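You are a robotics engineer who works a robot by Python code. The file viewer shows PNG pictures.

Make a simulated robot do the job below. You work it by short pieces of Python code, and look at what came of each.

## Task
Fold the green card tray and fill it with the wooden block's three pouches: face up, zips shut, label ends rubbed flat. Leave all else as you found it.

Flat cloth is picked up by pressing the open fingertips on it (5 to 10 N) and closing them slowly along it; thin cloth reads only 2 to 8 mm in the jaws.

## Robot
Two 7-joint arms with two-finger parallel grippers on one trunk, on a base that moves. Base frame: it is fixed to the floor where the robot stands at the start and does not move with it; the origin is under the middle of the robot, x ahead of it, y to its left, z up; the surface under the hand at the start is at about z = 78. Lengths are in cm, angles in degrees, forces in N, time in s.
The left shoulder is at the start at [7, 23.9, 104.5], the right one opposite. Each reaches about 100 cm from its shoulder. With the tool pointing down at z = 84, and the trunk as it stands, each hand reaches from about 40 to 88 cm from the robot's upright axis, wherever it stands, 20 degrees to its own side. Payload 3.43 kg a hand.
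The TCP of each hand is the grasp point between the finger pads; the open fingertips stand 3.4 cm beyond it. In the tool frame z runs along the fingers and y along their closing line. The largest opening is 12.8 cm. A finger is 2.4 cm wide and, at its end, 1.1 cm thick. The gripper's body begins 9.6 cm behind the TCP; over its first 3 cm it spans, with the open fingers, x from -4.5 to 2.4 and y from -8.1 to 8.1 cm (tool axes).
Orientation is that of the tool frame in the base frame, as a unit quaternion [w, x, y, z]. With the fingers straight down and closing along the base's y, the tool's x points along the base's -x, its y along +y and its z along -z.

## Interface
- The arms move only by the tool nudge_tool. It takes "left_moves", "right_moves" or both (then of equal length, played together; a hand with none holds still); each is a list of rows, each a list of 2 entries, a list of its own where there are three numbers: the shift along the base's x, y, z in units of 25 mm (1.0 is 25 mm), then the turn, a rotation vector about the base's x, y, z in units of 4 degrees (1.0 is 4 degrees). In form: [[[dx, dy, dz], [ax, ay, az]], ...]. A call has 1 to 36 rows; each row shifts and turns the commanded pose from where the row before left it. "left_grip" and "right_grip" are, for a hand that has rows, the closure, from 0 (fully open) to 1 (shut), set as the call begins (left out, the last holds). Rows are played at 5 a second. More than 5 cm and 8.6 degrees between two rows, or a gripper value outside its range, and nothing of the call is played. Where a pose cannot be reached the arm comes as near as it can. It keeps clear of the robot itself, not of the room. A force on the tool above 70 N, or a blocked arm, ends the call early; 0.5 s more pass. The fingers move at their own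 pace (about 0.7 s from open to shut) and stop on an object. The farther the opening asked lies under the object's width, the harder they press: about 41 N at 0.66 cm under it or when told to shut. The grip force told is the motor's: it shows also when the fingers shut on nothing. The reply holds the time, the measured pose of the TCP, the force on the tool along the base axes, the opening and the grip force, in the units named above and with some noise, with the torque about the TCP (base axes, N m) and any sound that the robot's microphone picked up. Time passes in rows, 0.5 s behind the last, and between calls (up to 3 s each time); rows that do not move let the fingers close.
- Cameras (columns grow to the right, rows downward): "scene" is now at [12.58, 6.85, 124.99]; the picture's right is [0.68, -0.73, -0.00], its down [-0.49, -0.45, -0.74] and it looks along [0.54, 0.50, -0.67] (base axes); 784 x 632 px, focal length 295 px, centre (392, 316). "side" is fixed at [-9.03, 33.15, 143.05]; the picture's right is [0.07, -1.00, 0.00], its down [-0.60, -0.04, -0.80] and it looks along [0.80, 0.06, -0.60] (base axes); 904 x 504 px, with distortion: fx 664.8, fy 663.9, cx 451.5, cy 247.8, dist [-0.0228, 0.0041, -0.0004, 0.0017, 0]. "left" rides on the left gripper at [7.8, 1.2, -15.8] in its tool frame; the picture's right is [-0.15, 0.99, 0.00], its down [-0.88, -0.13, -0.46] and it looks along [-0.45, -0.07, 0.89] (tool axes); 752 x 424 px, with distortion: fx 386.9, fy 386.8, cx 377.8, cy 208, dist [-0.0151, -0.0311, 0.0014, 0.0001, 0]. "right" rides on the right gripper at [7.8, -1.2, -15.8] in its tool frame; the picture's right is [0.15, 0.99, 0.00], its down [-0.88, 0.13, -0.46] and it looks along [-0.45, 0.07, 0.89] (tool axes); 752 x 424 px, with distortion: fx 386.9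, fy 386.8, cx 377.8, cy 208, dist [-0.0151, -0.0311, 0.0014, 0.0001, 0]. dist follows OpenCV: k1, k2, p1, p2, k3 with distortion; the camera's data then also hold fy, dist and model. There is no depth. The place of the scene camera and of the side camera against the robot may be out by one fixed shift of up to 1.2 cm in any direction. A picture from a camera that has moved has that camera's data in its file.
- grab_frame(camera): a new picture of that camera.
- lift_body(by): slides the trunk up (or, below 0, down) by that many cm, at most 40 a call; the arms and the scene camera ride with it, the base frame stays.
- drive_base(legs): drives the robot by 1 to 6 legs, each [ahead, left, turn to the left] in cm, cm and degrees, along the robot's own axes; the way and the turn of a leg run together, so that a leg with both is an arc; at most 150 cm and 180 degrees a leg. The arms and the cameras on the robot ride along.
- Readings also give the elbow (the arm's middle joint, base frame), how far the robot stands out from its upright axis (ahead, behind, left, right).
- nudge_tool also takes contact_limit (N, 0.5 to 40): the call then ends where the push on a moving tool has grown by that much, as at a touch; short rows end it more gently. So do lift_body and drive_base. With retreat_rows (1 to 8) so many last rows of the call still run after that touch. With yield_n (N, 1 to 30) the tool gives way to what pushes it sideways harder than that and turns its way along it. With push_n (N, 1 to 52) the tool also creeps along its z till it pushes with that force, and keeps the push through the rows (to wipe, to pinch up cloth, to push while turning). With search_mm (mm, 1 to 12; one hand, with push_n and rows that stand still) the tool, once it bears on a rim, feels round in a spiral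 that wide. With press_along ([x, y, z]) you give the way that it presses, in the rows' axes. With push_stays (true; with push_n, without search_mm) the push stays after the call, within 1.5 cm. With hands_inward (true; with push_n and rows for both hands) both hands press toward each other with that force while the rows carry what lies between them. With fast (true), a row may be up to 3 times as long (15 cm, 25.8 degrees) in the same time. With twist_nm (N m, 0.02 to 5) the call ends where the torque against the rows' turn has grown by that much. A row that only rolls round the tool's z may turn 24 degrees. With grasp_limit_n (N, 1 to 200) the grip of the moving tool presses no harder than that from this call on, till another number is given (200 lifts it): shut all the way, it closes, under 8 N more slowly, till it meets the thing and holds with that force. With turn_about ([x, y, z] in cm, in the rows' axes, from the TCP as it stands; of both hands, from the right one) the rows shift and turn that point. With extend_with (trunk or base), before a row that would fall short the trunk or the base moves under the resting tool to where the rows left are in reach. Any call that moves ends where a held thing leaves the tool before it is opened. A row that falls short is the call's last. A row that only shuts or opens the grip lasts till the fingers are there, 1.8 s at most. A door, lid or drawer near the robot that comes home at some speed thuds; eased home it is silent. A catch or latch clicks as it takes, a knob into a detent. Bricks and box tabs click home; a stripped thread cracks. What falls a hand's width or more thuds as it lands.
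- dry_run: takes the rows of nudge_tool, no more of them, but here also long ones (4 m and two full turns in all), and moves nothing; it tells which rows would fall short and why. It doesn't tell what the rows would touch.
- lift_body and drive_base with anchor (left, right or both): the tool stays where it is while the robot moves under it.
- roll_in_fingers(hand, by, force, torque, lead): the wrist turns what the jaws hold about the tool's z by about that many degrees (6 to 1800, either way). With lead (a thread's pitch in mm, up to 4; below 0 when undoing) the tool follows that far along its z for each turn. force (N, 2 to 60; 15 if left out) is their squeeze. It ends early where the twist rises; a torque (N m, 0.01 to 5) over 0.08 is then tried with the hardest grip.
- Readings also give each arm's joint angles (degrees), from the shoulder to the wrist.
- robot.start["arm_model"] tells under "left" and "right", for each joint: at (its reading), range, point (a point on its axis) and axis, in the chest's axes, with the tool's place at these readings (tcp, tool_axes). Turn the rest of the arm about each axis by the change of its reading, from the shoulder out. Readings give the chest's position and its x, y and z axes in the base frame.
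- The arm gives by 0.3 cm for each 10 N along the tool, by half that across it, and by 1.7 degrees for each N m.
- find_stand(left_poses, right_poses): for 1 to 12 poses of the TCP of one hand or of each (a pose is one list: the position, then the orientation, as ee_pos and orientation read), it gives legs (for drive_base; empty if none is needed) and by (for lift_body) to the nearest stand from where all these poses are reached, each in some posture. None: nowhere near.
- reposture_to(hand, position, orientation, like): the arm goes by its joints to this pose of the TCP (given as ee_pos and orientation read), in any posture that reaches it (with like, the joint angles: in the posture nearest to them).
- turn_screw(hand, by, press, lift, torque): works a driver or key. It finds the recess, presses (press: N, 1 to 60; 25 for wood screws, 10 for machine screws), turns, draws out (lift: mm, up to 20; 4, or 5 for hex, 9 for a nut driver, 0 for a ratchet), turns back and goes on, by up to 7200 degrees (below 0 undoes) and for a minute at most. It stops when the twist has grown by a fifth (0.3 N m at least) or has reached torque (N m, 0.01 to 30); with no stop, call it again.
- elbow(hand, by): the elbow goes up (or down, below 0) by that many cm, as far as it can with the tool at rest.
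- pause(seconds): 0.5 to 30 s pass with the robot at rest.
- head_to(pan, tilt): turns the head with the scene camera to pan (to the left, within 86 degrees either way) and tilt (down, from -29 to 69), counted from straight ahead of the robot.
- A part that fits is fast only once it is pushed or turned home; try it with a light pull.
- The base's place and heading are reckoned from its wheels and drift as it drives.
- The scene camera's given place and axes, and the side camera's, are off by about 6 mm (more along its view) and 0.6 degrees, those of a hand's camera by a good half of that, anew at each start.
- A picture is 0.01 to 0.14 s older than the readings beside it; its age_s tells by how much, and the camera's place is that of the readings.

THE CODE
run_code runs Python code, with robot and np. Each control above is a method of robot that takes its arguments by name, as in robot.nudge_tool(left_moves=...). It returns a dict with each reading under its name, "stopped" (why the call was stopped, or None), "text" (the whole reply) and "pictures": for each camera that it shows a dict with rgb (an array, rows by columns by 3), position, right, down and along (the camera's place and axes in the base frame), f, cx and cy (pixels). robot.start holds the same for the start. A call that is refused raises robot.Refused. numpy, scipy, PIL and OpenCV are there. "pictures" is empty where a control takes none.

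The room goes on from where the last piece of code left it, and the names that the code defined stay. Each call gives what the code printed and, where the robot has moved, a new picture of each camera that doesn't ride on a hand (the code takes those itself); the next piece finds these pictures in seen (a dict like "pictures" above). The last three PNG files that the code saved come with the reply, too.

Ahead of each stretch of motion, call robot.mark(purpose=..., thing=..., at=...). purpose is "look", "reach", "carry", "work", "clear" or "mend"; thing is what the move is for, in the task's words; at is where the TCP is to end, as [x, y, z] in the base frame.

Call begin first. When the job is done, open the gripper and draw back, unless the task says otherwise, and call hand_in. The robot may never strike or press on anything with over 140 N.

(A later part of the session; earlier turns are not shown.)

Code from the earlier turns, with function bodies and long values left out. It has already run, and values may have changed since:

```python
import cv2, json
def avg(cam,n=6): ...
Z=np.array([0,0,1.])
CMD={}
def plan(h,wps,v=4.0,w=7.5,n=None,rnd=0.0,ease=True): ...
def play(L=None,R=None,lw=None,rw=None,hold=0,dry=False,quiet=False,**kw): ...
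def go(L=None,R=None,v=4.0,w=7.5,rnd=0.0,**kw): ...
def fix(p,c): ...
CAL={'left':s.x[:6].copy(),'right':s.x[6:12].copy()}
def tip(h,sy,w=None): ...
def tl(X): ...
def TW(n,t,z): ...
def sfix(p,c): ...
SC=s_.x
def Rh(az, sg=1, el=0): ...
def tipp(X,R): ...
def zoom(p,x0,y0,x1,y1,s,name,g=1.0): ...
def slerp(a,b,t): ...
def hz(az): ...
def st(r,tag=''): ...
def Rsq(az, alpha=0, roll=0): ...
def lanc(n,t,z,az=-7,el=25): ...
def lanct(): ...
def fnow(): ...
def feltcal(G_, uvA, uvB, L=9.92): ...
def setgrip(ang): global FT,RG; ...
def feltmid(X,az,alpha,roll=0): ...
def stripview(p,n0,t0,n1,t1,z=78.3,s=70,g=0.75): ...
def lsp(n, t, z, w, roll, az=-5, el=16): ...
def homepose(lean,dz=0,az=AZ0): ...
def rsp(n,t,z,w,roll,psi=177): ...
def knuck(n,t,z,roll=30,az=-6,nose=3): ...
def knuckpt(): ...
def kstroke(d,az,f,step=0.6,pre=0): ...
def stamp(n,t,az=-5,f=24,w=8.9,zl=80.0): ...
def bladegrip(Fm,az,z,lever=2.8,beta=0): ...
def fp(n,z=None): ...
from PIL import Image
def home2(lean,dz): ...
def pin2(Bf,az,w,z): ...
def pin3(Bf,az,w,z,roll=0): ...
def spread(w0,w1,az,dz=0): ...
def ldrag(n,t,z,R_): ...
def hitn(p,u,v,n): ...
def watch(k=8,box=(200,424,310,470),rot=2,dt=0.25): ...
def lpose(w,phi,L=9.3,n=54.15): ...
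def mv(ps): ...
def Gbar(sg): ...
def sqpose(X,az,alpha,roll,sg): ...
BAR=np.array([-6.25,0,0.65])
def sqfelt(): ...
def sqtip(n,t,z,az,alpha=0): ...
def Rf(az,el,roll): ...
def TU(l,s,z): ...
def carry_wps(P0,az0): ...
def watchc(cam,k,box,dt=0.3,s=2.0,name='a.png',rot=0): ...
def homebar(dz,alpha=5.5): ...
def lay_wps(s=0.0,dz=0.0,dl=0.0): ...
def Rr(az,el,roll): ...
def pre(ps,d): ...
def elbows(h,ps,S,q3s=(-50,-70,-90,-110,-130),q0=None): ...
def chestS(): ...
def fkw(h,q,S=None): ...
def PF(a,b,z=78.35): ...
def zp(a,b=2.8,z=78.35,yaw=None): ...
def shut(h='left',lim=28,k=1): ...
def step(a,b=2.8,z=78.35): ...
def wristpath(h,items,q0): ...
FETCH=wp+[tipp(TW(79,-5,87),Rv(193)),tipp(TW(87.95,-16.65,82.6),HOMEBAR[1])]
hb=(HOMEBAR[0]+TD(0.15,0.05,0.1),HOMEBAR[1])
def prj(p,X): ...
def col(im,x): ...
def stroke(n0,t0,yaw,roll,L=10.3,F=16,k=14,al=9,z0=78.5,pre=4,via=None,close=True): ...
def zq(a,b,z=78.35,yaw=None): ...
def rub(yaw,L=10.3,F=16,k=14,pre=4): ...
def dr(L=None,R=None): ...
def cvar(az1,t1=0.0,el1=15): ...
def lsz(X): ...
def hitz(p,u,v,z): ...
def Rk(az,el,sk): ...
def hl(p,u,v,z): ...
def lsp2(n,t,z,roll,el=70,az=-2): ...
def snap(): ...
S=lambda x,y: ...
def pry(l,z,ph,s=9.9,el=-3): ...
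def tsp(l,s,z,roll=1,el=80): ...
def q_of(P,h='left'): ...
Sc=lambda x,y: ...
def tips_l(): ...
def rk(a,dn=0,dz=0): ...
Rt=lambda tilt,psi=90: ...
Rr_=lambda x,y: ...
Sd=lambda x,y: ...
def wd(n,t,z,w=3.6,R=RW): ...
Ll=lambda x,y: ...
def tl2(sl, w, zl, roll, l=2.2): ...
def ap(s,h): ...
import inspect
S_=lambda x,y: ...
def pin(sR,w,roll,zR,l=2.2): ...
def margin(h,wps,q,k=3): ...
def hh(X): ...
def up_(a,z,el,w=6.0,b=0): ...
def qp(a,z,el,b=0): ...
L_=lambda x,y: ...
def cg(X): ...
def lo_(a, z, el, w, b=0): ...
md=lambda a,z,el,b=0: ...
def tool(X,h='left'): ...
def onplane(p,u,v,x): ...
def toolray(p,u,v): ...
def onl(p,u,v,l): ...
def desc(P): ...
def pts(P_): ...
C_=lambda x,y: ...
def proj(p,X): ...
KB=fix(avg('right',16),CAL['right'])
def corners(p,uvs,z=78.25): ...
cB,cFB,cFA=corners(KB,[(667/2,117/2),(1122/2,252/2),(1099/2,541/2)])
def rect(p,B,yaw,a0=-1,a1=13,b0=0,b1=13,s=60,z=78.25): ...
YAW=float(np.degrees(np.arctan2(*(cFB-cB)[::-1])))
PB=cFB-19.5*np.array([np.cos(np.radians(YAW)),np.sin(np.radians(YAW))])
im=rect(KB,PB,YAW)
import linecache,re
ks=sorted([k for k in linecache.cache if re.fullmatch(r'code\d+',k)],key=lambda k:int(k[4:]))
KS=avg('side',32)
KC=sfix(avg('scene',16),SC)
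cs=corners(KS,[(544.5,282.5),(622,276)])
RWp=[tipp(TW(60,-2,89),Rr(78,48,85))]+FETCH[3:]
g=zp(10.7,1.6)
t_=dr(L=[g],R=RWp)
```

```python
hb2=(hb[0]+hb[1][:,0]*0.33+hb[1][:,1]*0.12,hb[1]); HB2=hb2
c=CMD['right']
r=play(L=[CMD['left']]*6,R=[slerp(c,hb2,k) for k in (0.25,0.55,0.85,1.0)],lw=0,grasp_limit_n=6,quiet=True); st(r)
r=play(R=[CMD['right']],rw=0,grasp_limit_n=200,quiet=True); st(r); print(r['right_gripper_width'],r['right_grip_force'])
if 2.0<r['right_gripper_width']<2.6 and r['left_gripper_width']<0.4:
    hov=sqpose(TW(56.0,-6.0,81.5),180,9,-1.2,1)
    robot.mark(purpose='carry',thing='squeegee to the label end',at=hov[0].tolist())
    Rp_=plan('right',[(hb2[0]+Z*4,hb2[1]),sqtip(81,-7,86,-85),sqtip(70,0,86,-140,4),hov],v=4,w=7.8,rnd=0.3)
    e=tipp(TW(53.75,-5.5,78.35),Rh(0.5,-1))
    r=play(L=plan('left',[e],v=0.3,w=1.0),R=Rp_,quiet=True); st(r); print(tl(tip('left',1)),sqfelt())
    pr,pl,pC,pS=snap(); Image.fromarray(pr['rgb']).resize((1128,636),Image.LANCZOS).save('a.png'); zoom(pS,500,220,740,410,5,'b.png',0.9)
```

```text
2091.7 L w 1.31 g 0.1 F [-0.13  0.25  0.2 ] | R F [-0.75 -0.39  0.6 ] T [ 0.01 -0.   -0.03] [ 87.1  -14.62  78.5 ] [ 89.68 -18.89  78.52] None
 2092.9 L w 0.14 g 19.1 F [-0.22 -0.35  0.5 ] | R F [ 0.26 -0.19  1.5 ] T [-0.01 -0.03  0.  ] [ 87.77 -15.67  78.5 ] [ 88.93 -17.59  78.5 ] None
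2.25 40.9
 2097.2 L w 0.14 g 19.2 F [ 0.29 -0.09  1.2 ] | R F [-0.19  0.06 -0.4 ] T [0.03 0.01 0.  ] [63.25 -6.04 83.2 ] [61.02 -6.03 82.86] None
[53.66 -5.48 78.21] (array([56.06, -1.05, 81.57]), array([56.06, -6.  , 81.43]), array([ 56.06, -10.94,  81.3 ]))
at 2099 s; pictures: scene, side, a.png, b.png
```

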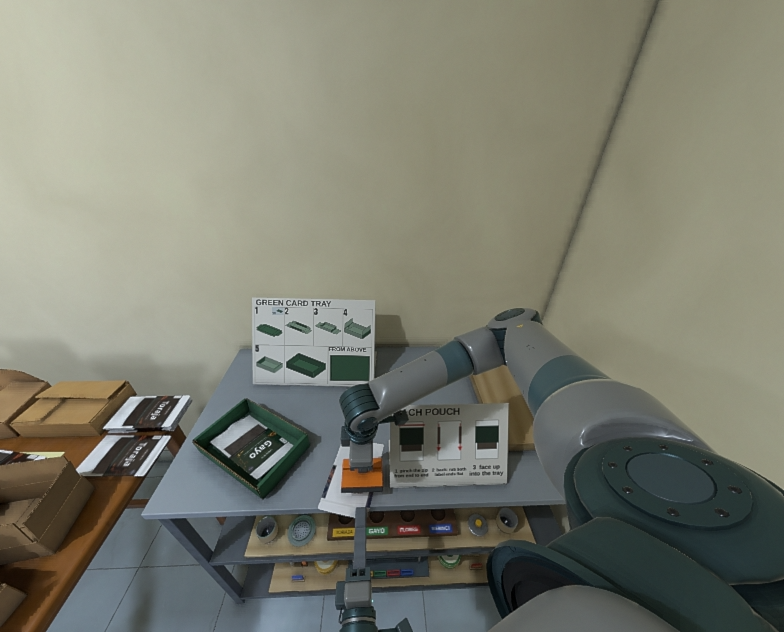

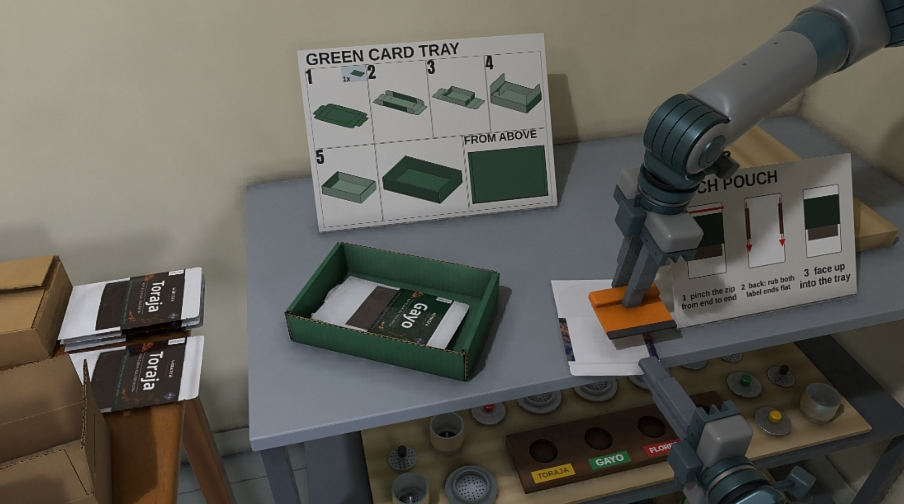

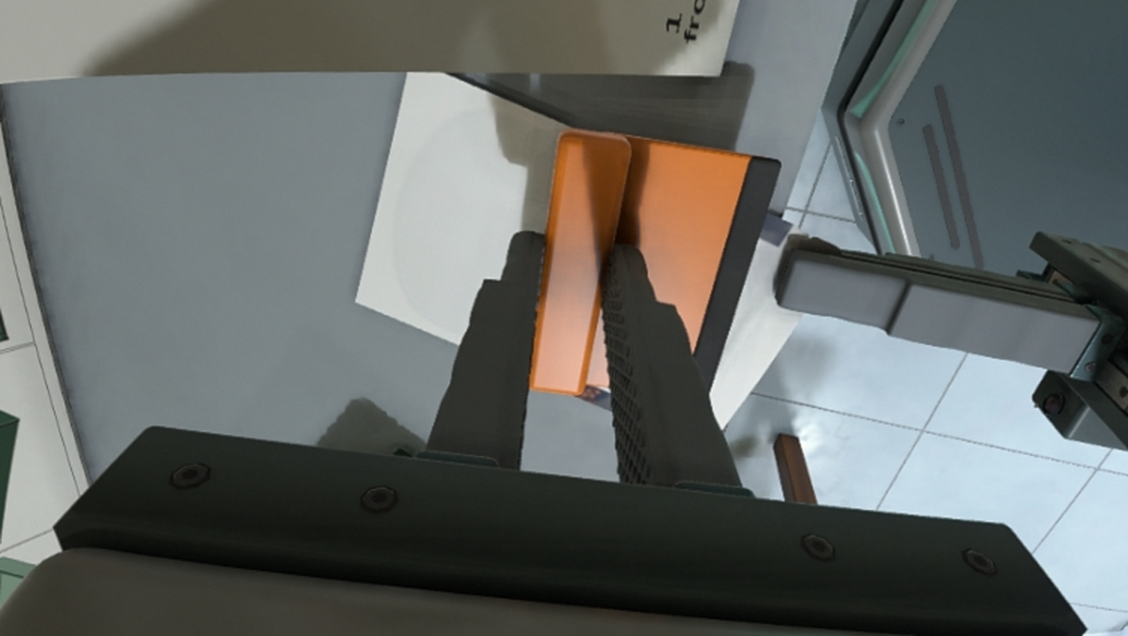

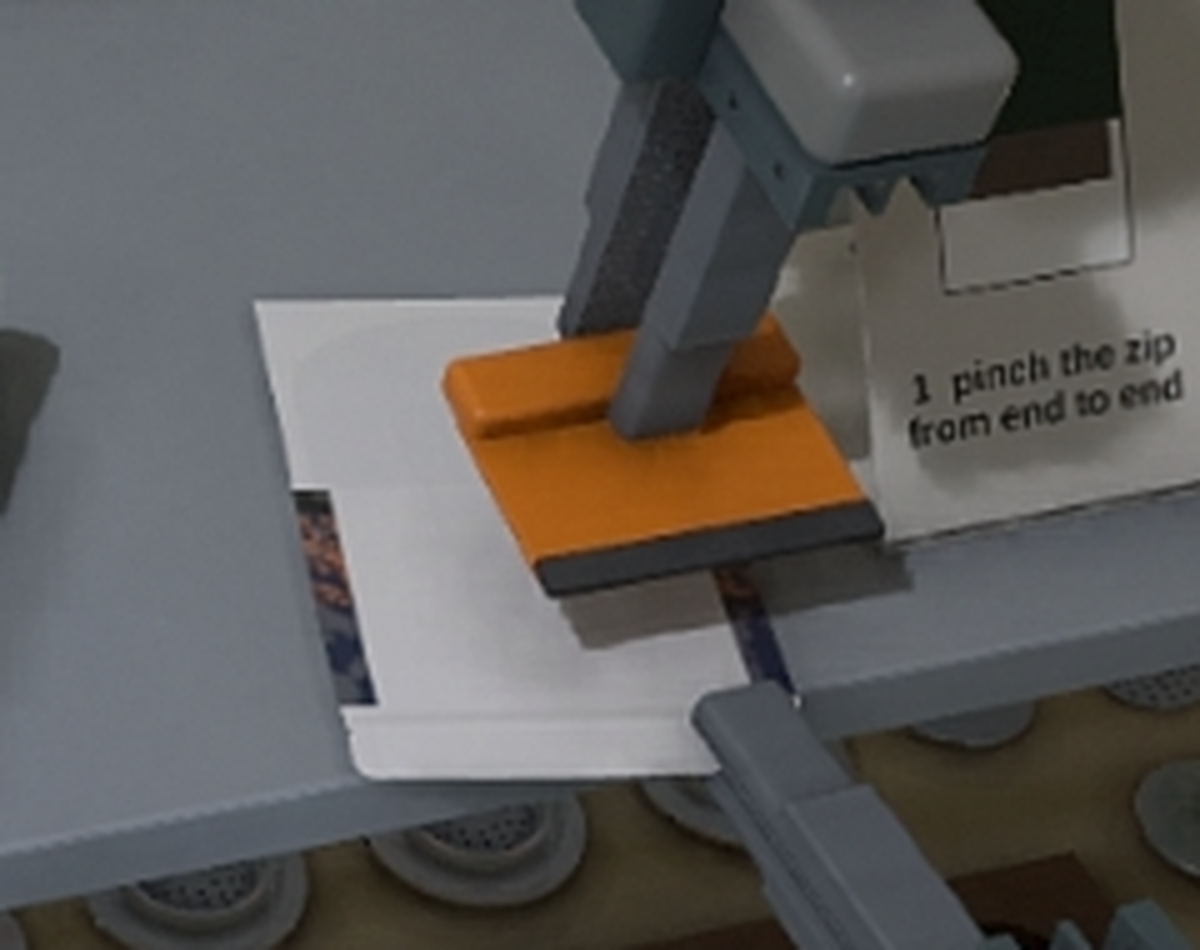

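```python
robot.mark(purpose='mend',thing='hold on the Kerinci pouch',at=CMD['left'][0].tolist())
r=play(L=[CMD['left']],lw=3.8,hold=1,quiet=True); st(r)
pr,pl,pC,pS=snap(); Image.fromarray(pr['rgb']).resize((1504,848),Image.LANCZOS).save('a.png'); zoom(pS,500,220,740,410,5,'b.png',0.9); zoom(pC,300,420,420,540,8,'c.png',0.9)
```

```text
2099.7 L w 3.84 g 0.1 F [0.21 0.98 0.3 ] | R F [ 0.92 -0.4  -0.4 ] T [ 0.   -0.02  0.01] [63.22 -6.05 83.19] [61.   -6.04 82.85] None
at 2100 s; pictures: scene, side, a.png, b.png, c.png
```

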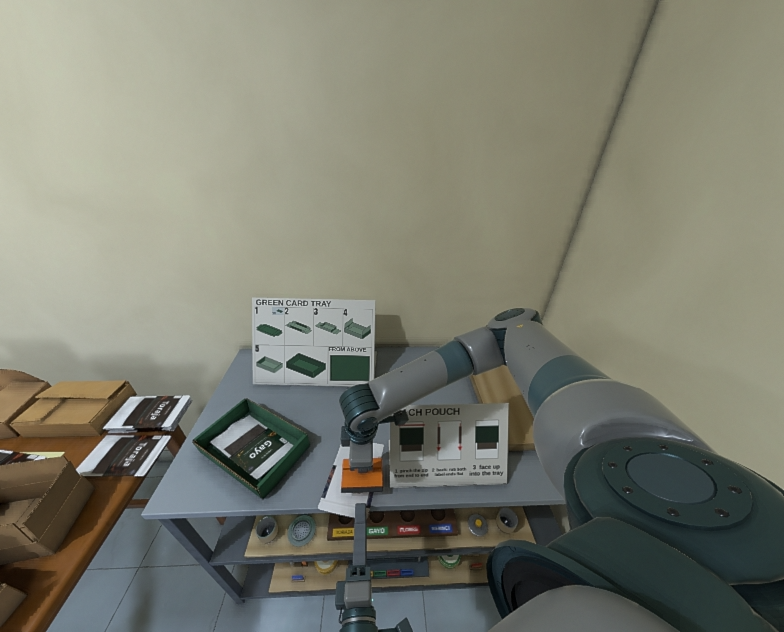

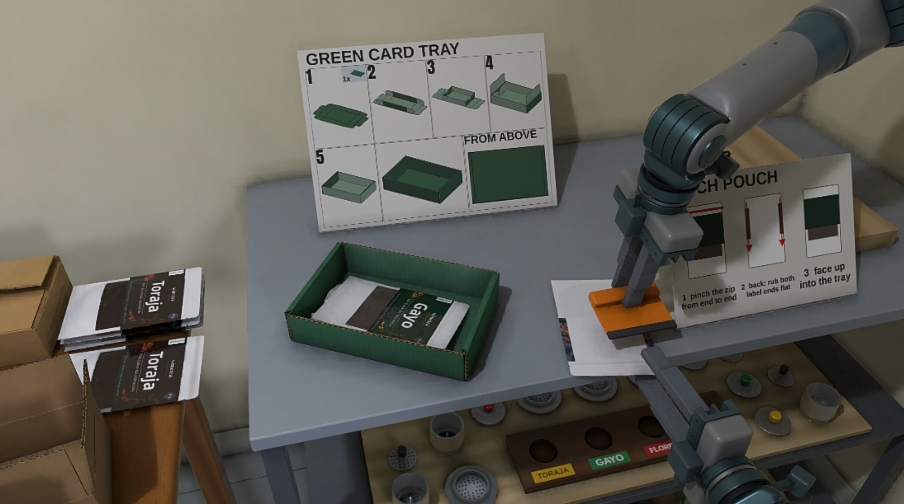

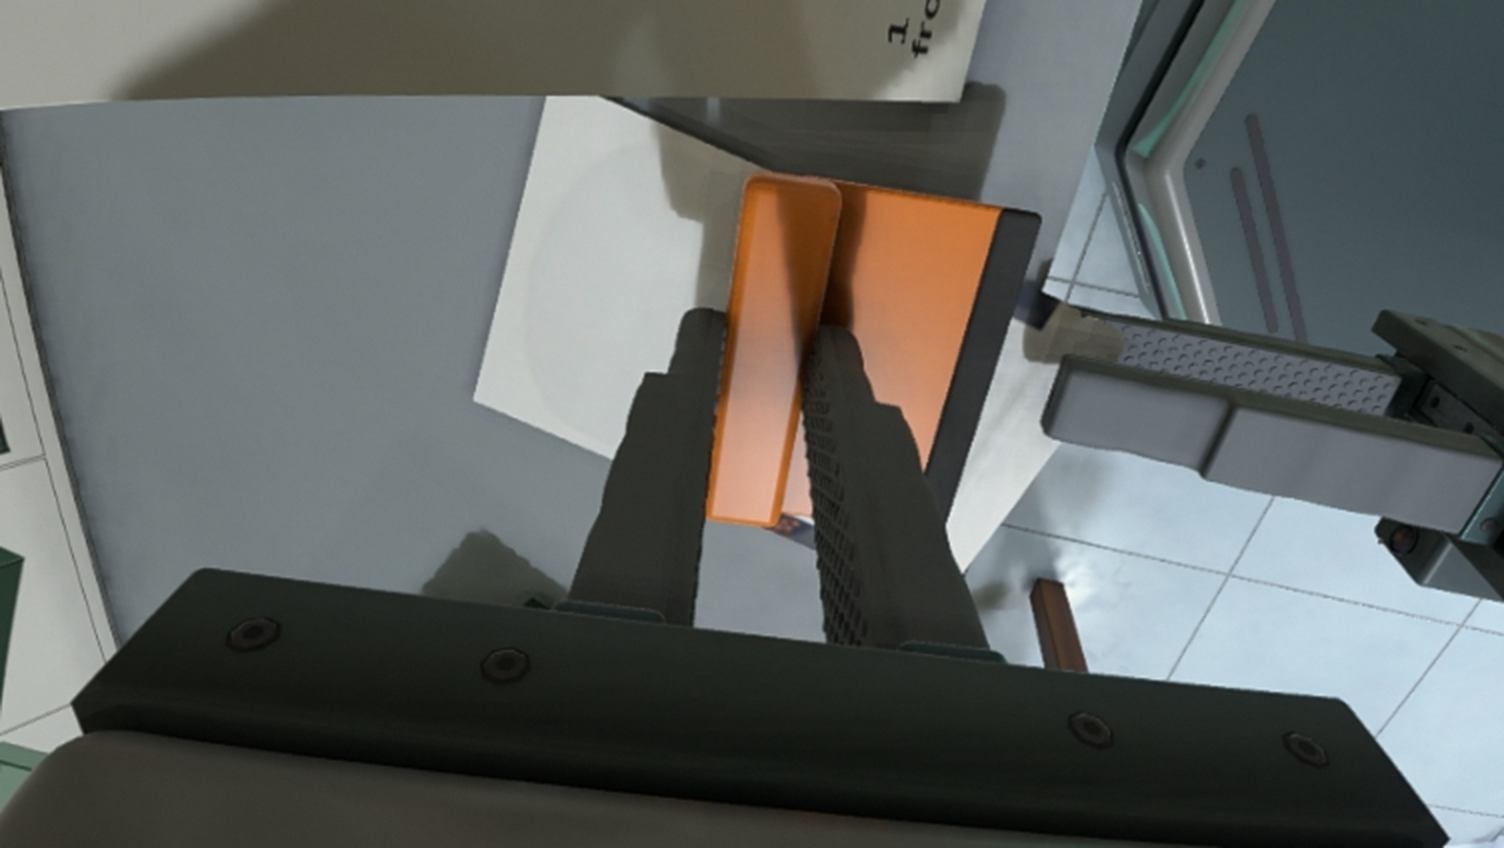

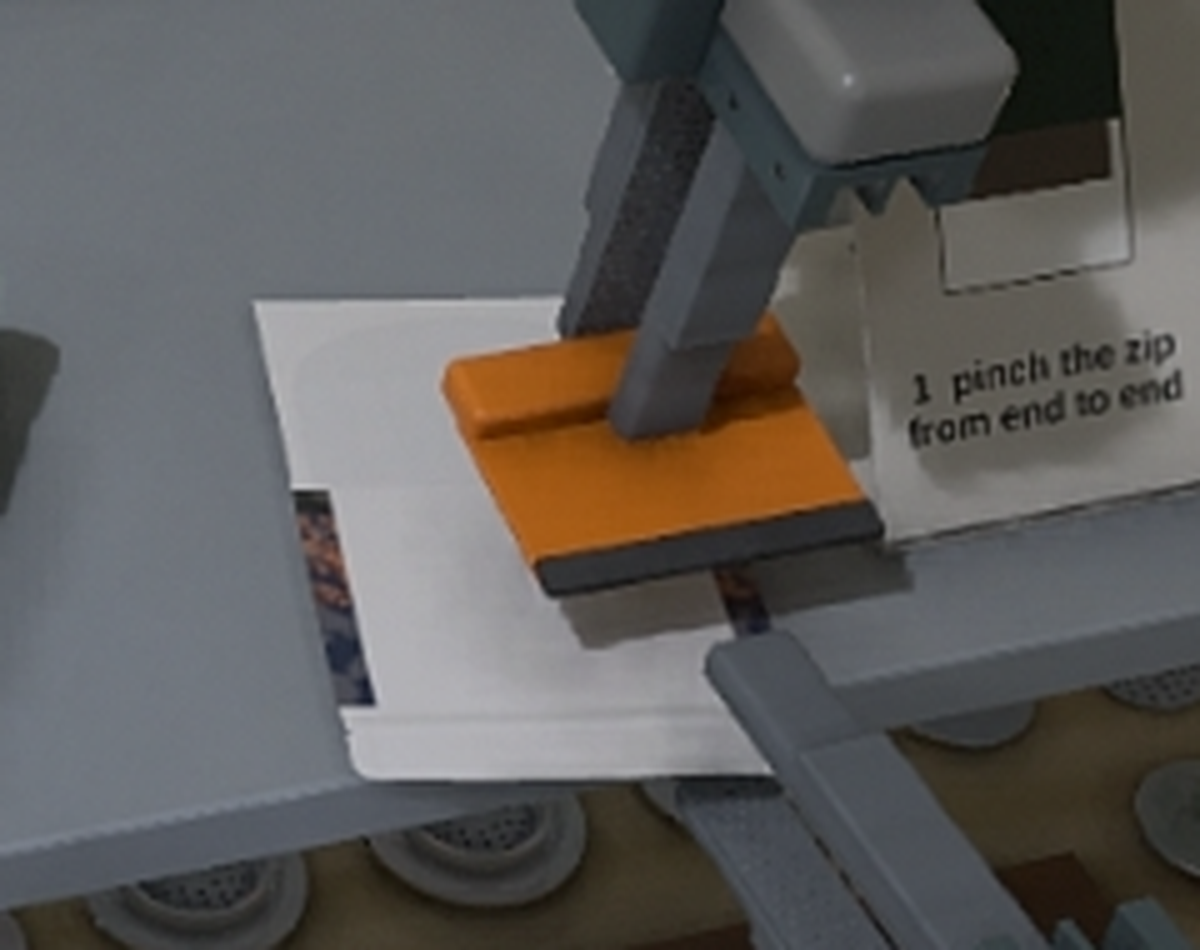

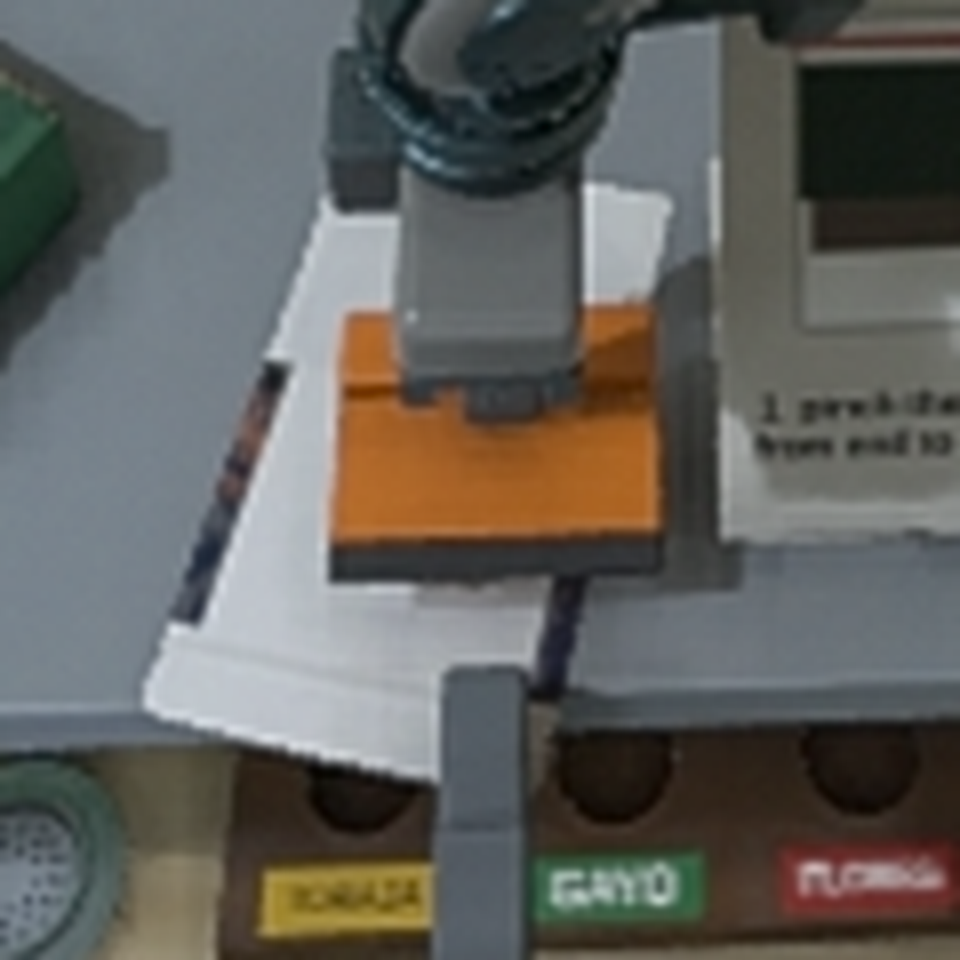

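```python
g=tipp(TW(53.6,-5.7,78.35),Rh(-13,-1))
r=play(L=plan('left',[g],n=3),quiet=True)
r=play(L=[g]*10,lw=0,grasp_limit_n=6,quiet=True); st(r)
if r['left_gripper_width']<0.4 and r['left_grip_force']<12:
    e=tipp(TW(53.8,-5.5,78.35),Rh(1.5,-1))
    robot.mark(purpose='work',thing='Kerinci pouch, turn it straight',at=e[0].tolist())
    r=go(L=[e],v=0.5,w=2.0,hold=1,quiet=True); st(r)
pr,pl,pC,pS=snap(); Image.fromarray(pr['rgb']).resize((1504,848),Image.LANCZOS).save('a.png'); zoom(pS,500,220,740,410,5,'b.png',0.9); zoom(pC,300,420,420,540,8,'c.png',0.9)
```

```text
2105.1 L w 0.1 g 31.2 F [ 0.   -0.32  0.  ] | R F [ 0.45 -0.56  0.2 ] T [-0.03  0.03 -0.01] [63.22 -6.05 83.19] [61.   -6.04 82.85] None
at 2106 s; pictures: scene, side, a.png, b.png, c.png
```

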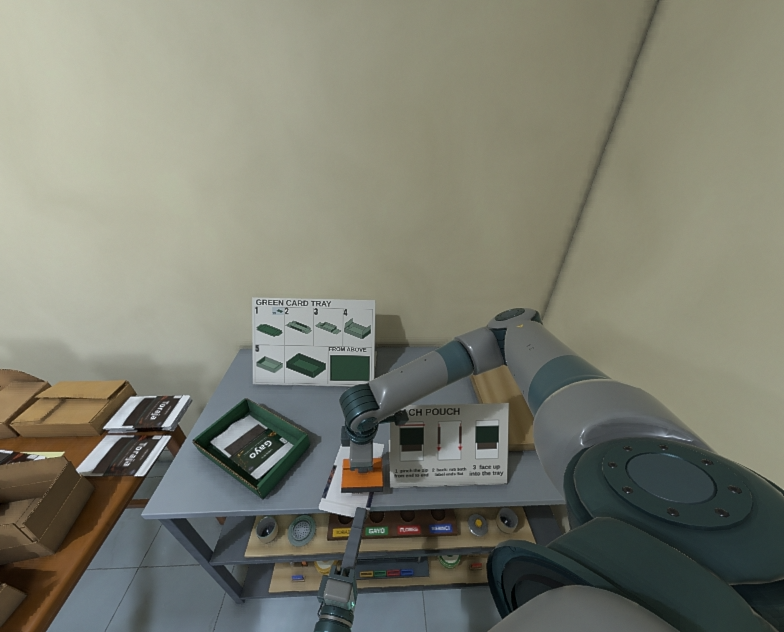

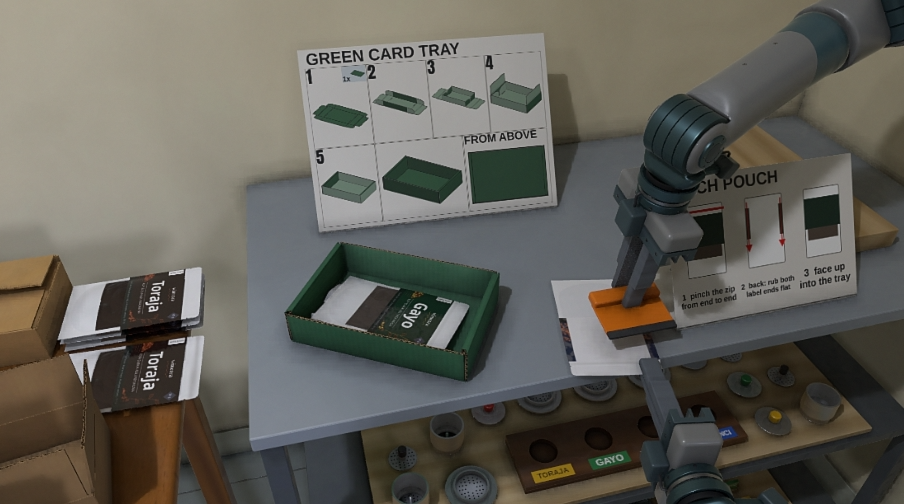

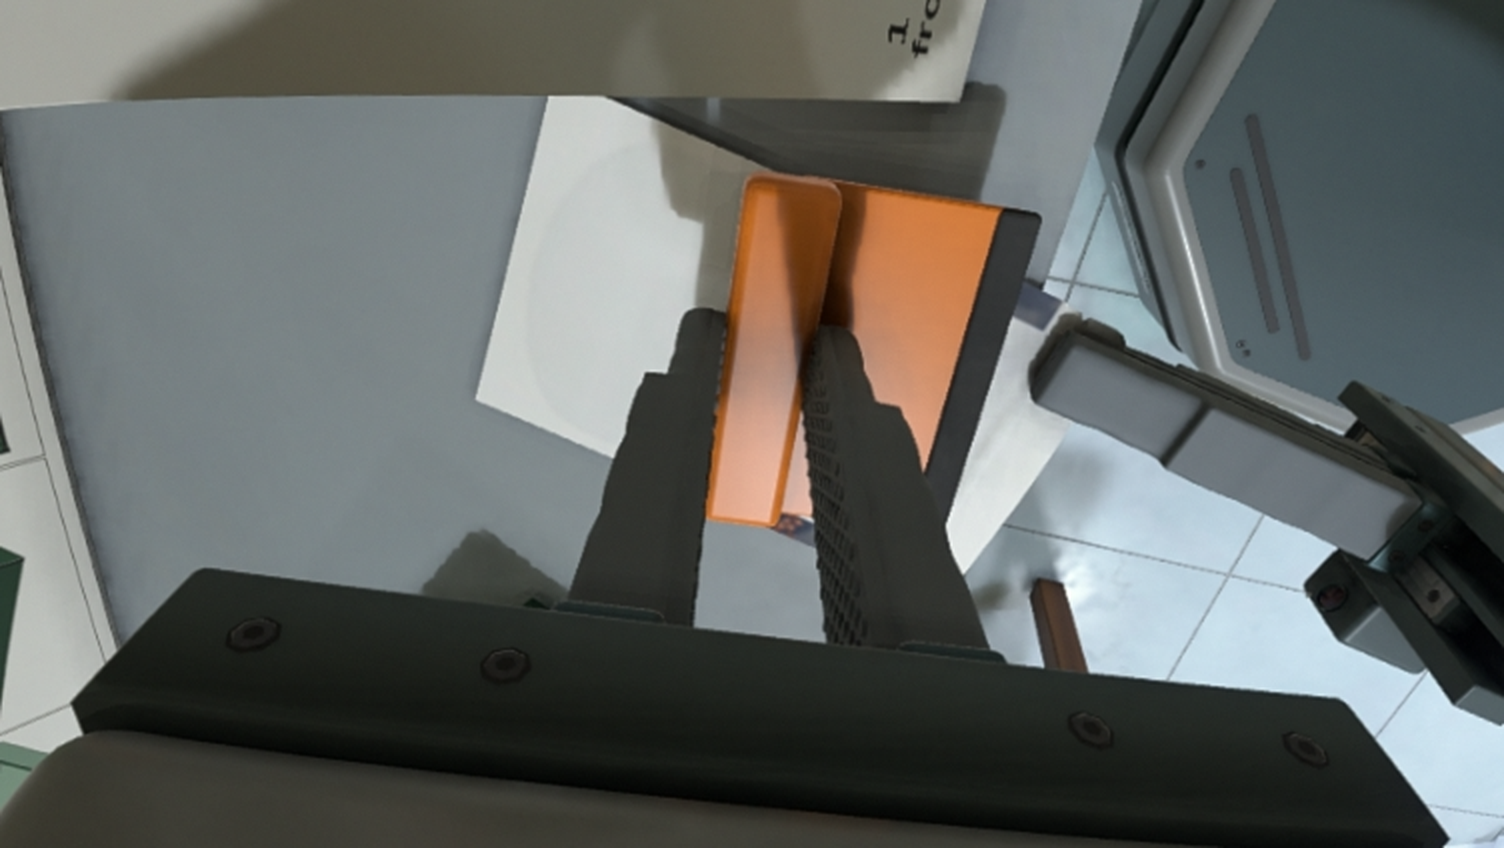

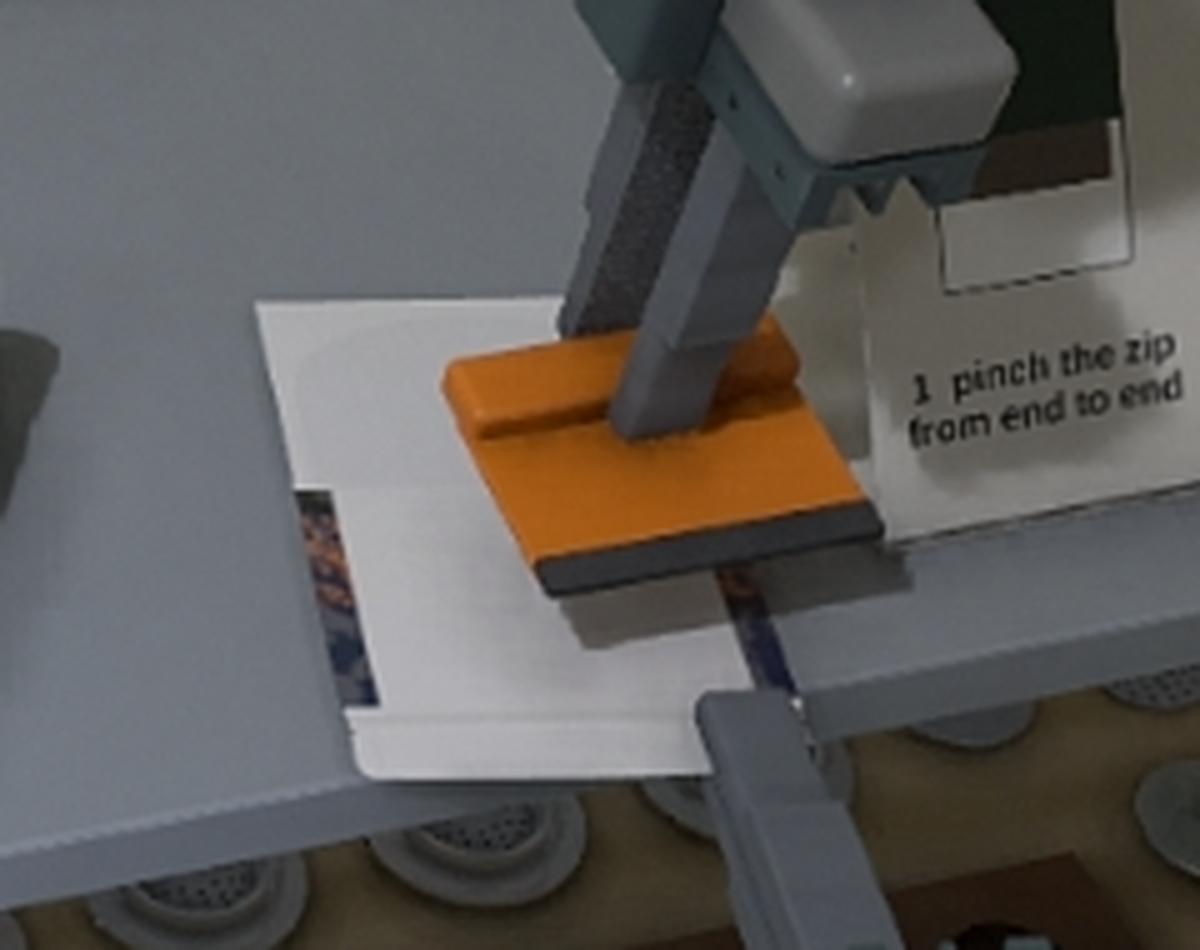

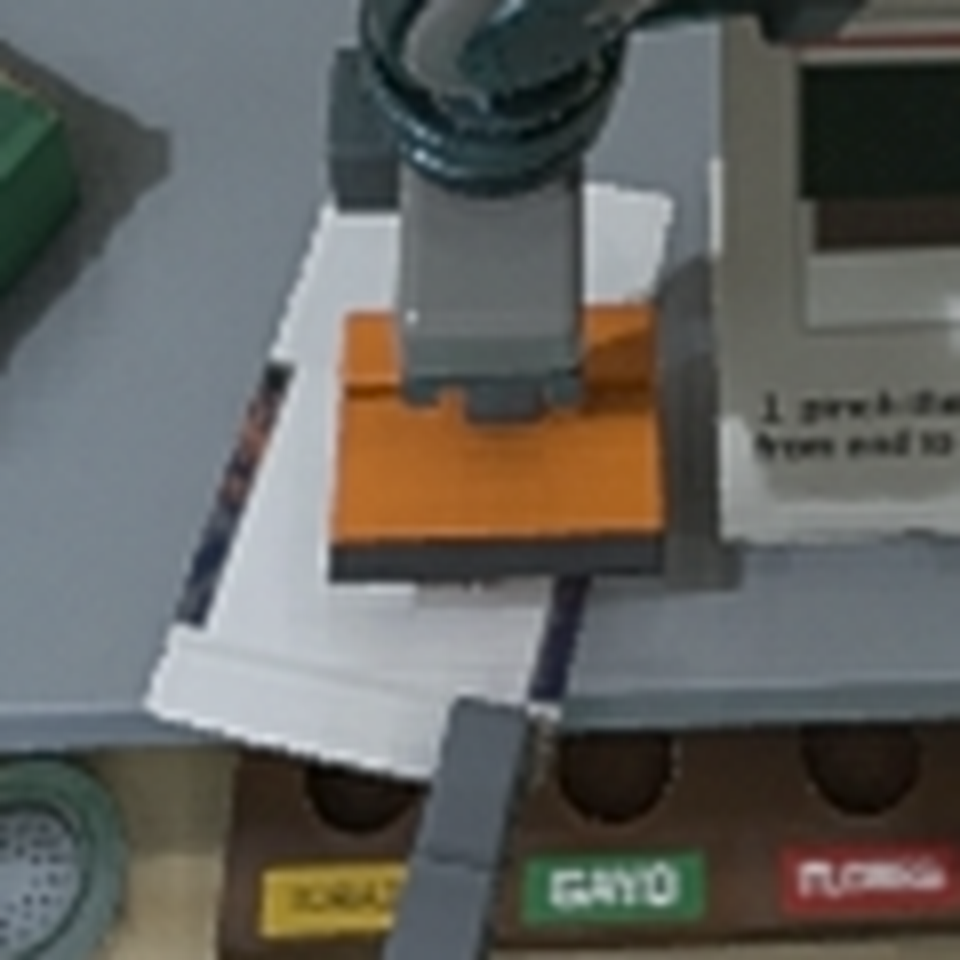

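```python
e=tipp(TW(53.88,-5.2,78.35),Rh(1.5,-1))
robot.mark(purpose='work',thing='Kerinci pouch, turn it straight',at=e[0].tolist())
r=go(L=[e],v=0.5,w=2.5,quiet=True); st(r)
r=play(L=[CMD['left']],lw=1.2,quiet=True); st(r)
pr,pl,pC,pS=snap(); Image.fromarray(pr['rgb']).resize((1504,848),Image.LANCZOS).save('a.png'); zoom(pS,500,220,740,410,5,'b.png',0.9)
```

```text
2109.1 L w 0.1 g 30.8 F [ 0.34  0.41 -0.4 ] | R F [-0.23  0.6  -0.9 ] T [-0.01  0.04  0.  ] [63.23 -6.05 83.19] [61.01 -6.05 82.85] None
 2109.8 L w 1.18 g 0.0 F [ 0.41 -0.34  0.4 ] | R F [ 0.22  0.35 -0.3 ] T [ 0.    0.   -0.02] [63.22 -6.04 83.19] [61.   -6.03 82.85] None
at 2110 s; pictures: scene, side, a.png, b.png
```

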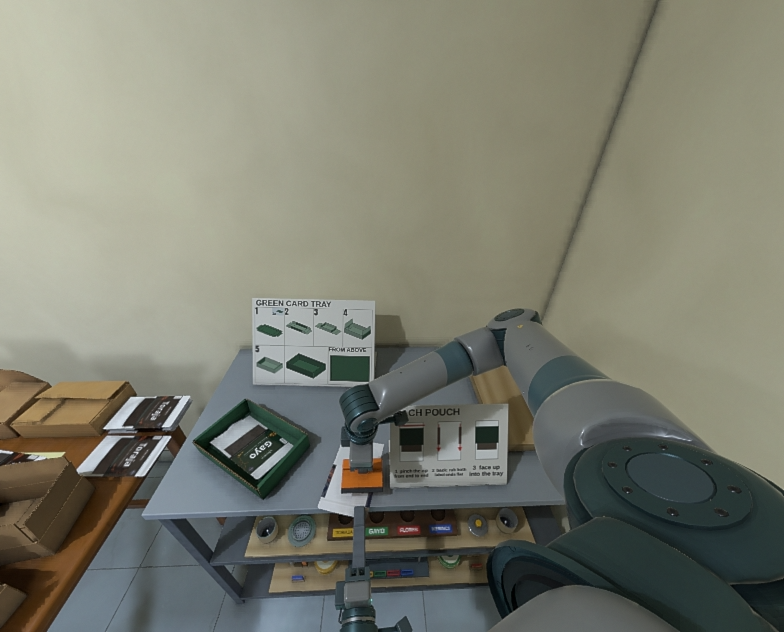

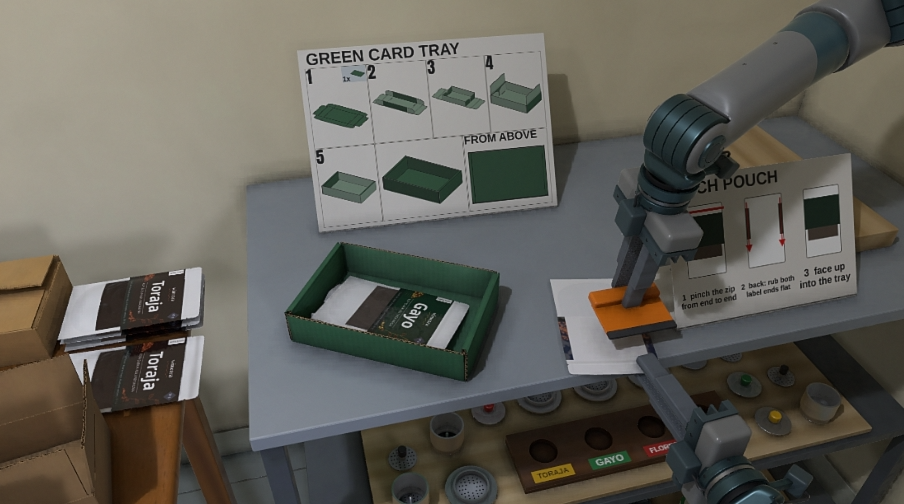

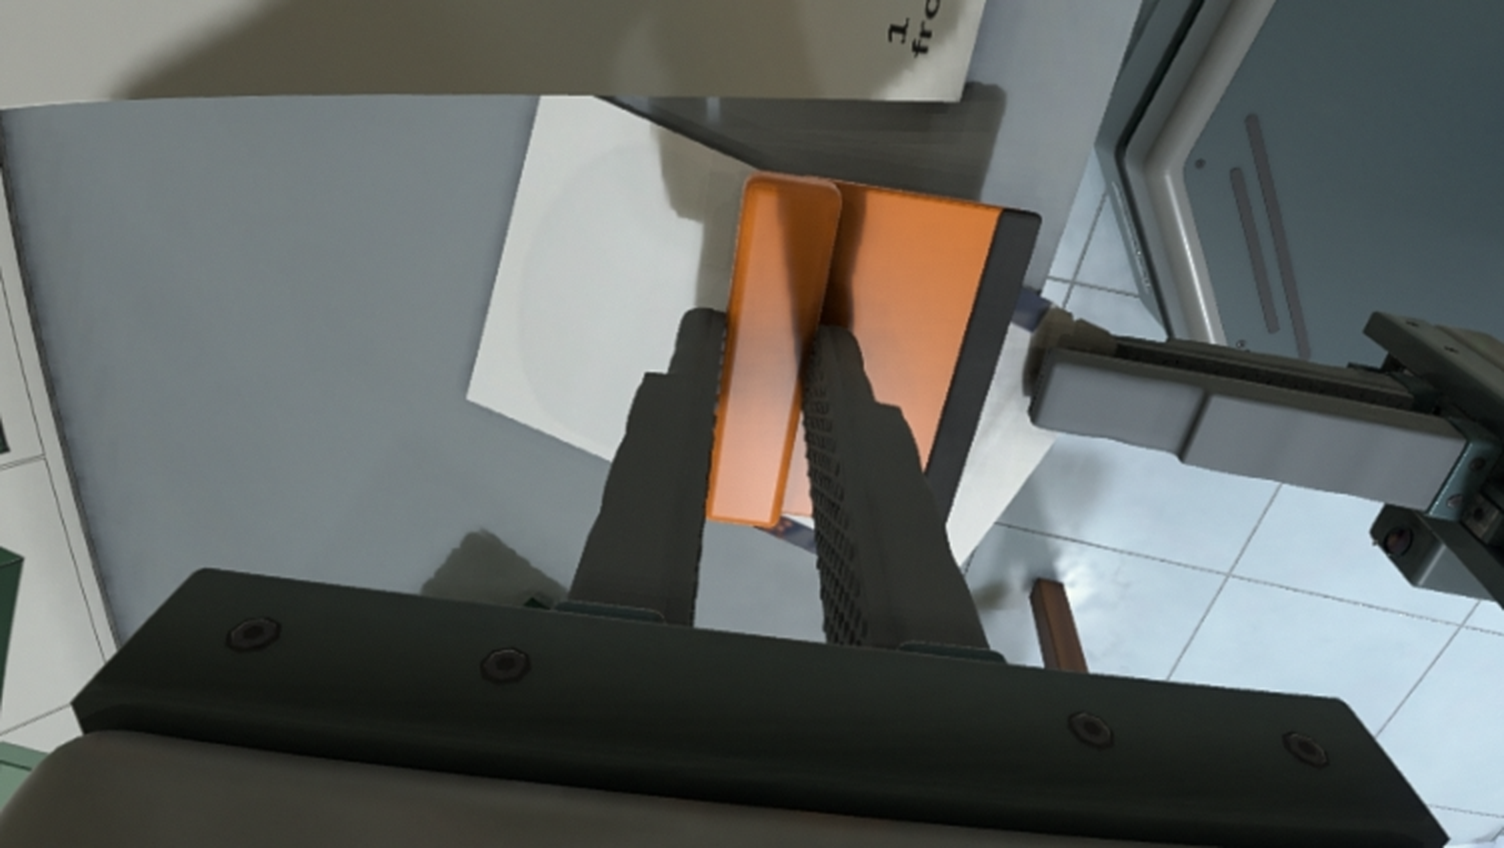

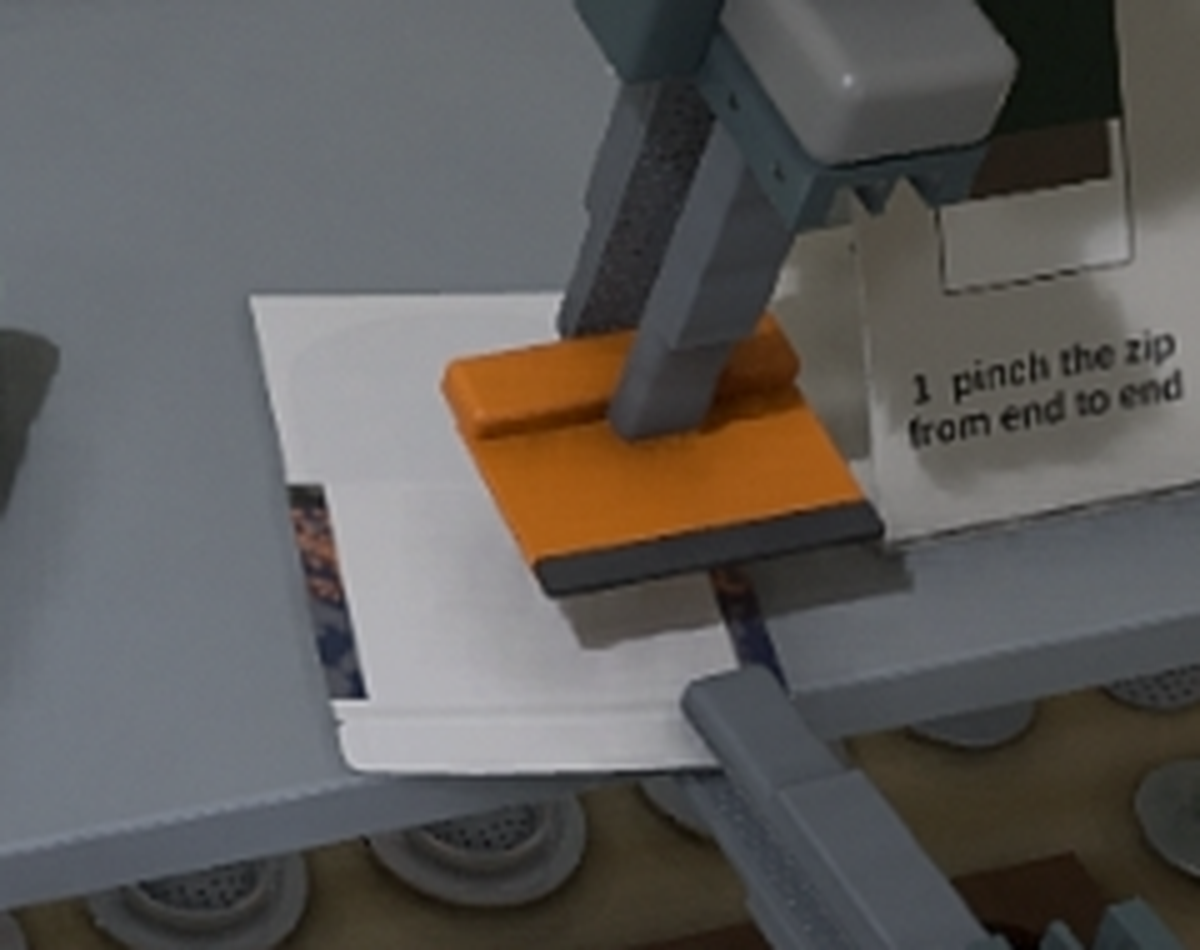

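```python
fB=hitz(pr,467/2,399/2,78.25)[:2]; e1=hitz(pr,541/2,97/2,78.25)[:2]; l0=hitz(pr,1046/2,294/2,78.25)[:2]; l1=hitz(pr,600/2,97/2,78.25)[:2]
yw=np.degrees(np.arctan2(*(l1-l0)[::-1])); print(fB,l0,yw,np.degrees(np.arctan2(*(fB-e1)[::-1]))-90)
YAW=float(yw); u2=np.array([np.cos(np.radians(YAW)),np.sin(np.radians(YAW))]); v2=np.array([u2[1],-u2[0]])
PB=(fB-19.5*u2+l0-2.6*u2-12*v2)/2; print(fB-19.5*u2,l0-2.6*u2-12*v2,PB)
g=zp(11.15,1.5); print(tl(g[0]+g[1][:,2]*3.4))
r=play(L=plan('left',[g],n=4),quiet=True)
r=play(L=[g]*3,lw=0,grasp_limit_n=7,quiet=True); st(r)
e=tipp(TW(53.85,-5.9,78.35),Rh(0,-1))
r=go(L=[e],v=0.5,w=2.5,quiet=True); st(r)
r=play(L=[CMD['left']],lw=1.2,quiet=True); st(r)
pr,pl,pC,pS=snap(); Image.fromarray(pr['rgb']).resize((1504,848),Image.LANCZOS).save('a.png'); zoom(pS,500,220,740,410,5,'b.png',0.9)
```

```text
[73.23  0.04] [54.22 -7.92] -13.330879793726673 -14.000466849293488
[54.25  4.54] [54.46  4.36] [54.35  4.45]
[53.24 -6.75 78.35]
 2112.3 L w 0.18 g 8.3 F [-0.54  0.28  0.7 ] | R F [ 0.15  0.48 -0.5 ] T [-0.02 -0.02  0.03] [63.22 -6.05 83.19] [61.   -6.04 82.85] None
 2114.5 L w 0.15 g 8.2 F [-0.63 -0.01  0.7 ] | R F [ 0.06 -0.13 -0.8 ] T [0.02 0.   0.01] [63.23 -6.03 83.19] [61.   -6.02 82.85] None
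 2115.2 L w 1.17 g 0.1 F [-0.03 -0.1  -0.2 ] | R F [ 0.34  0.41 -1.  ] T [-0.01  0.    0.02] [63.22 -6.04 83.19] [61.   -6.03 82.85] None
at 2115 s; pictures: scene, side, a.png, b.png
```

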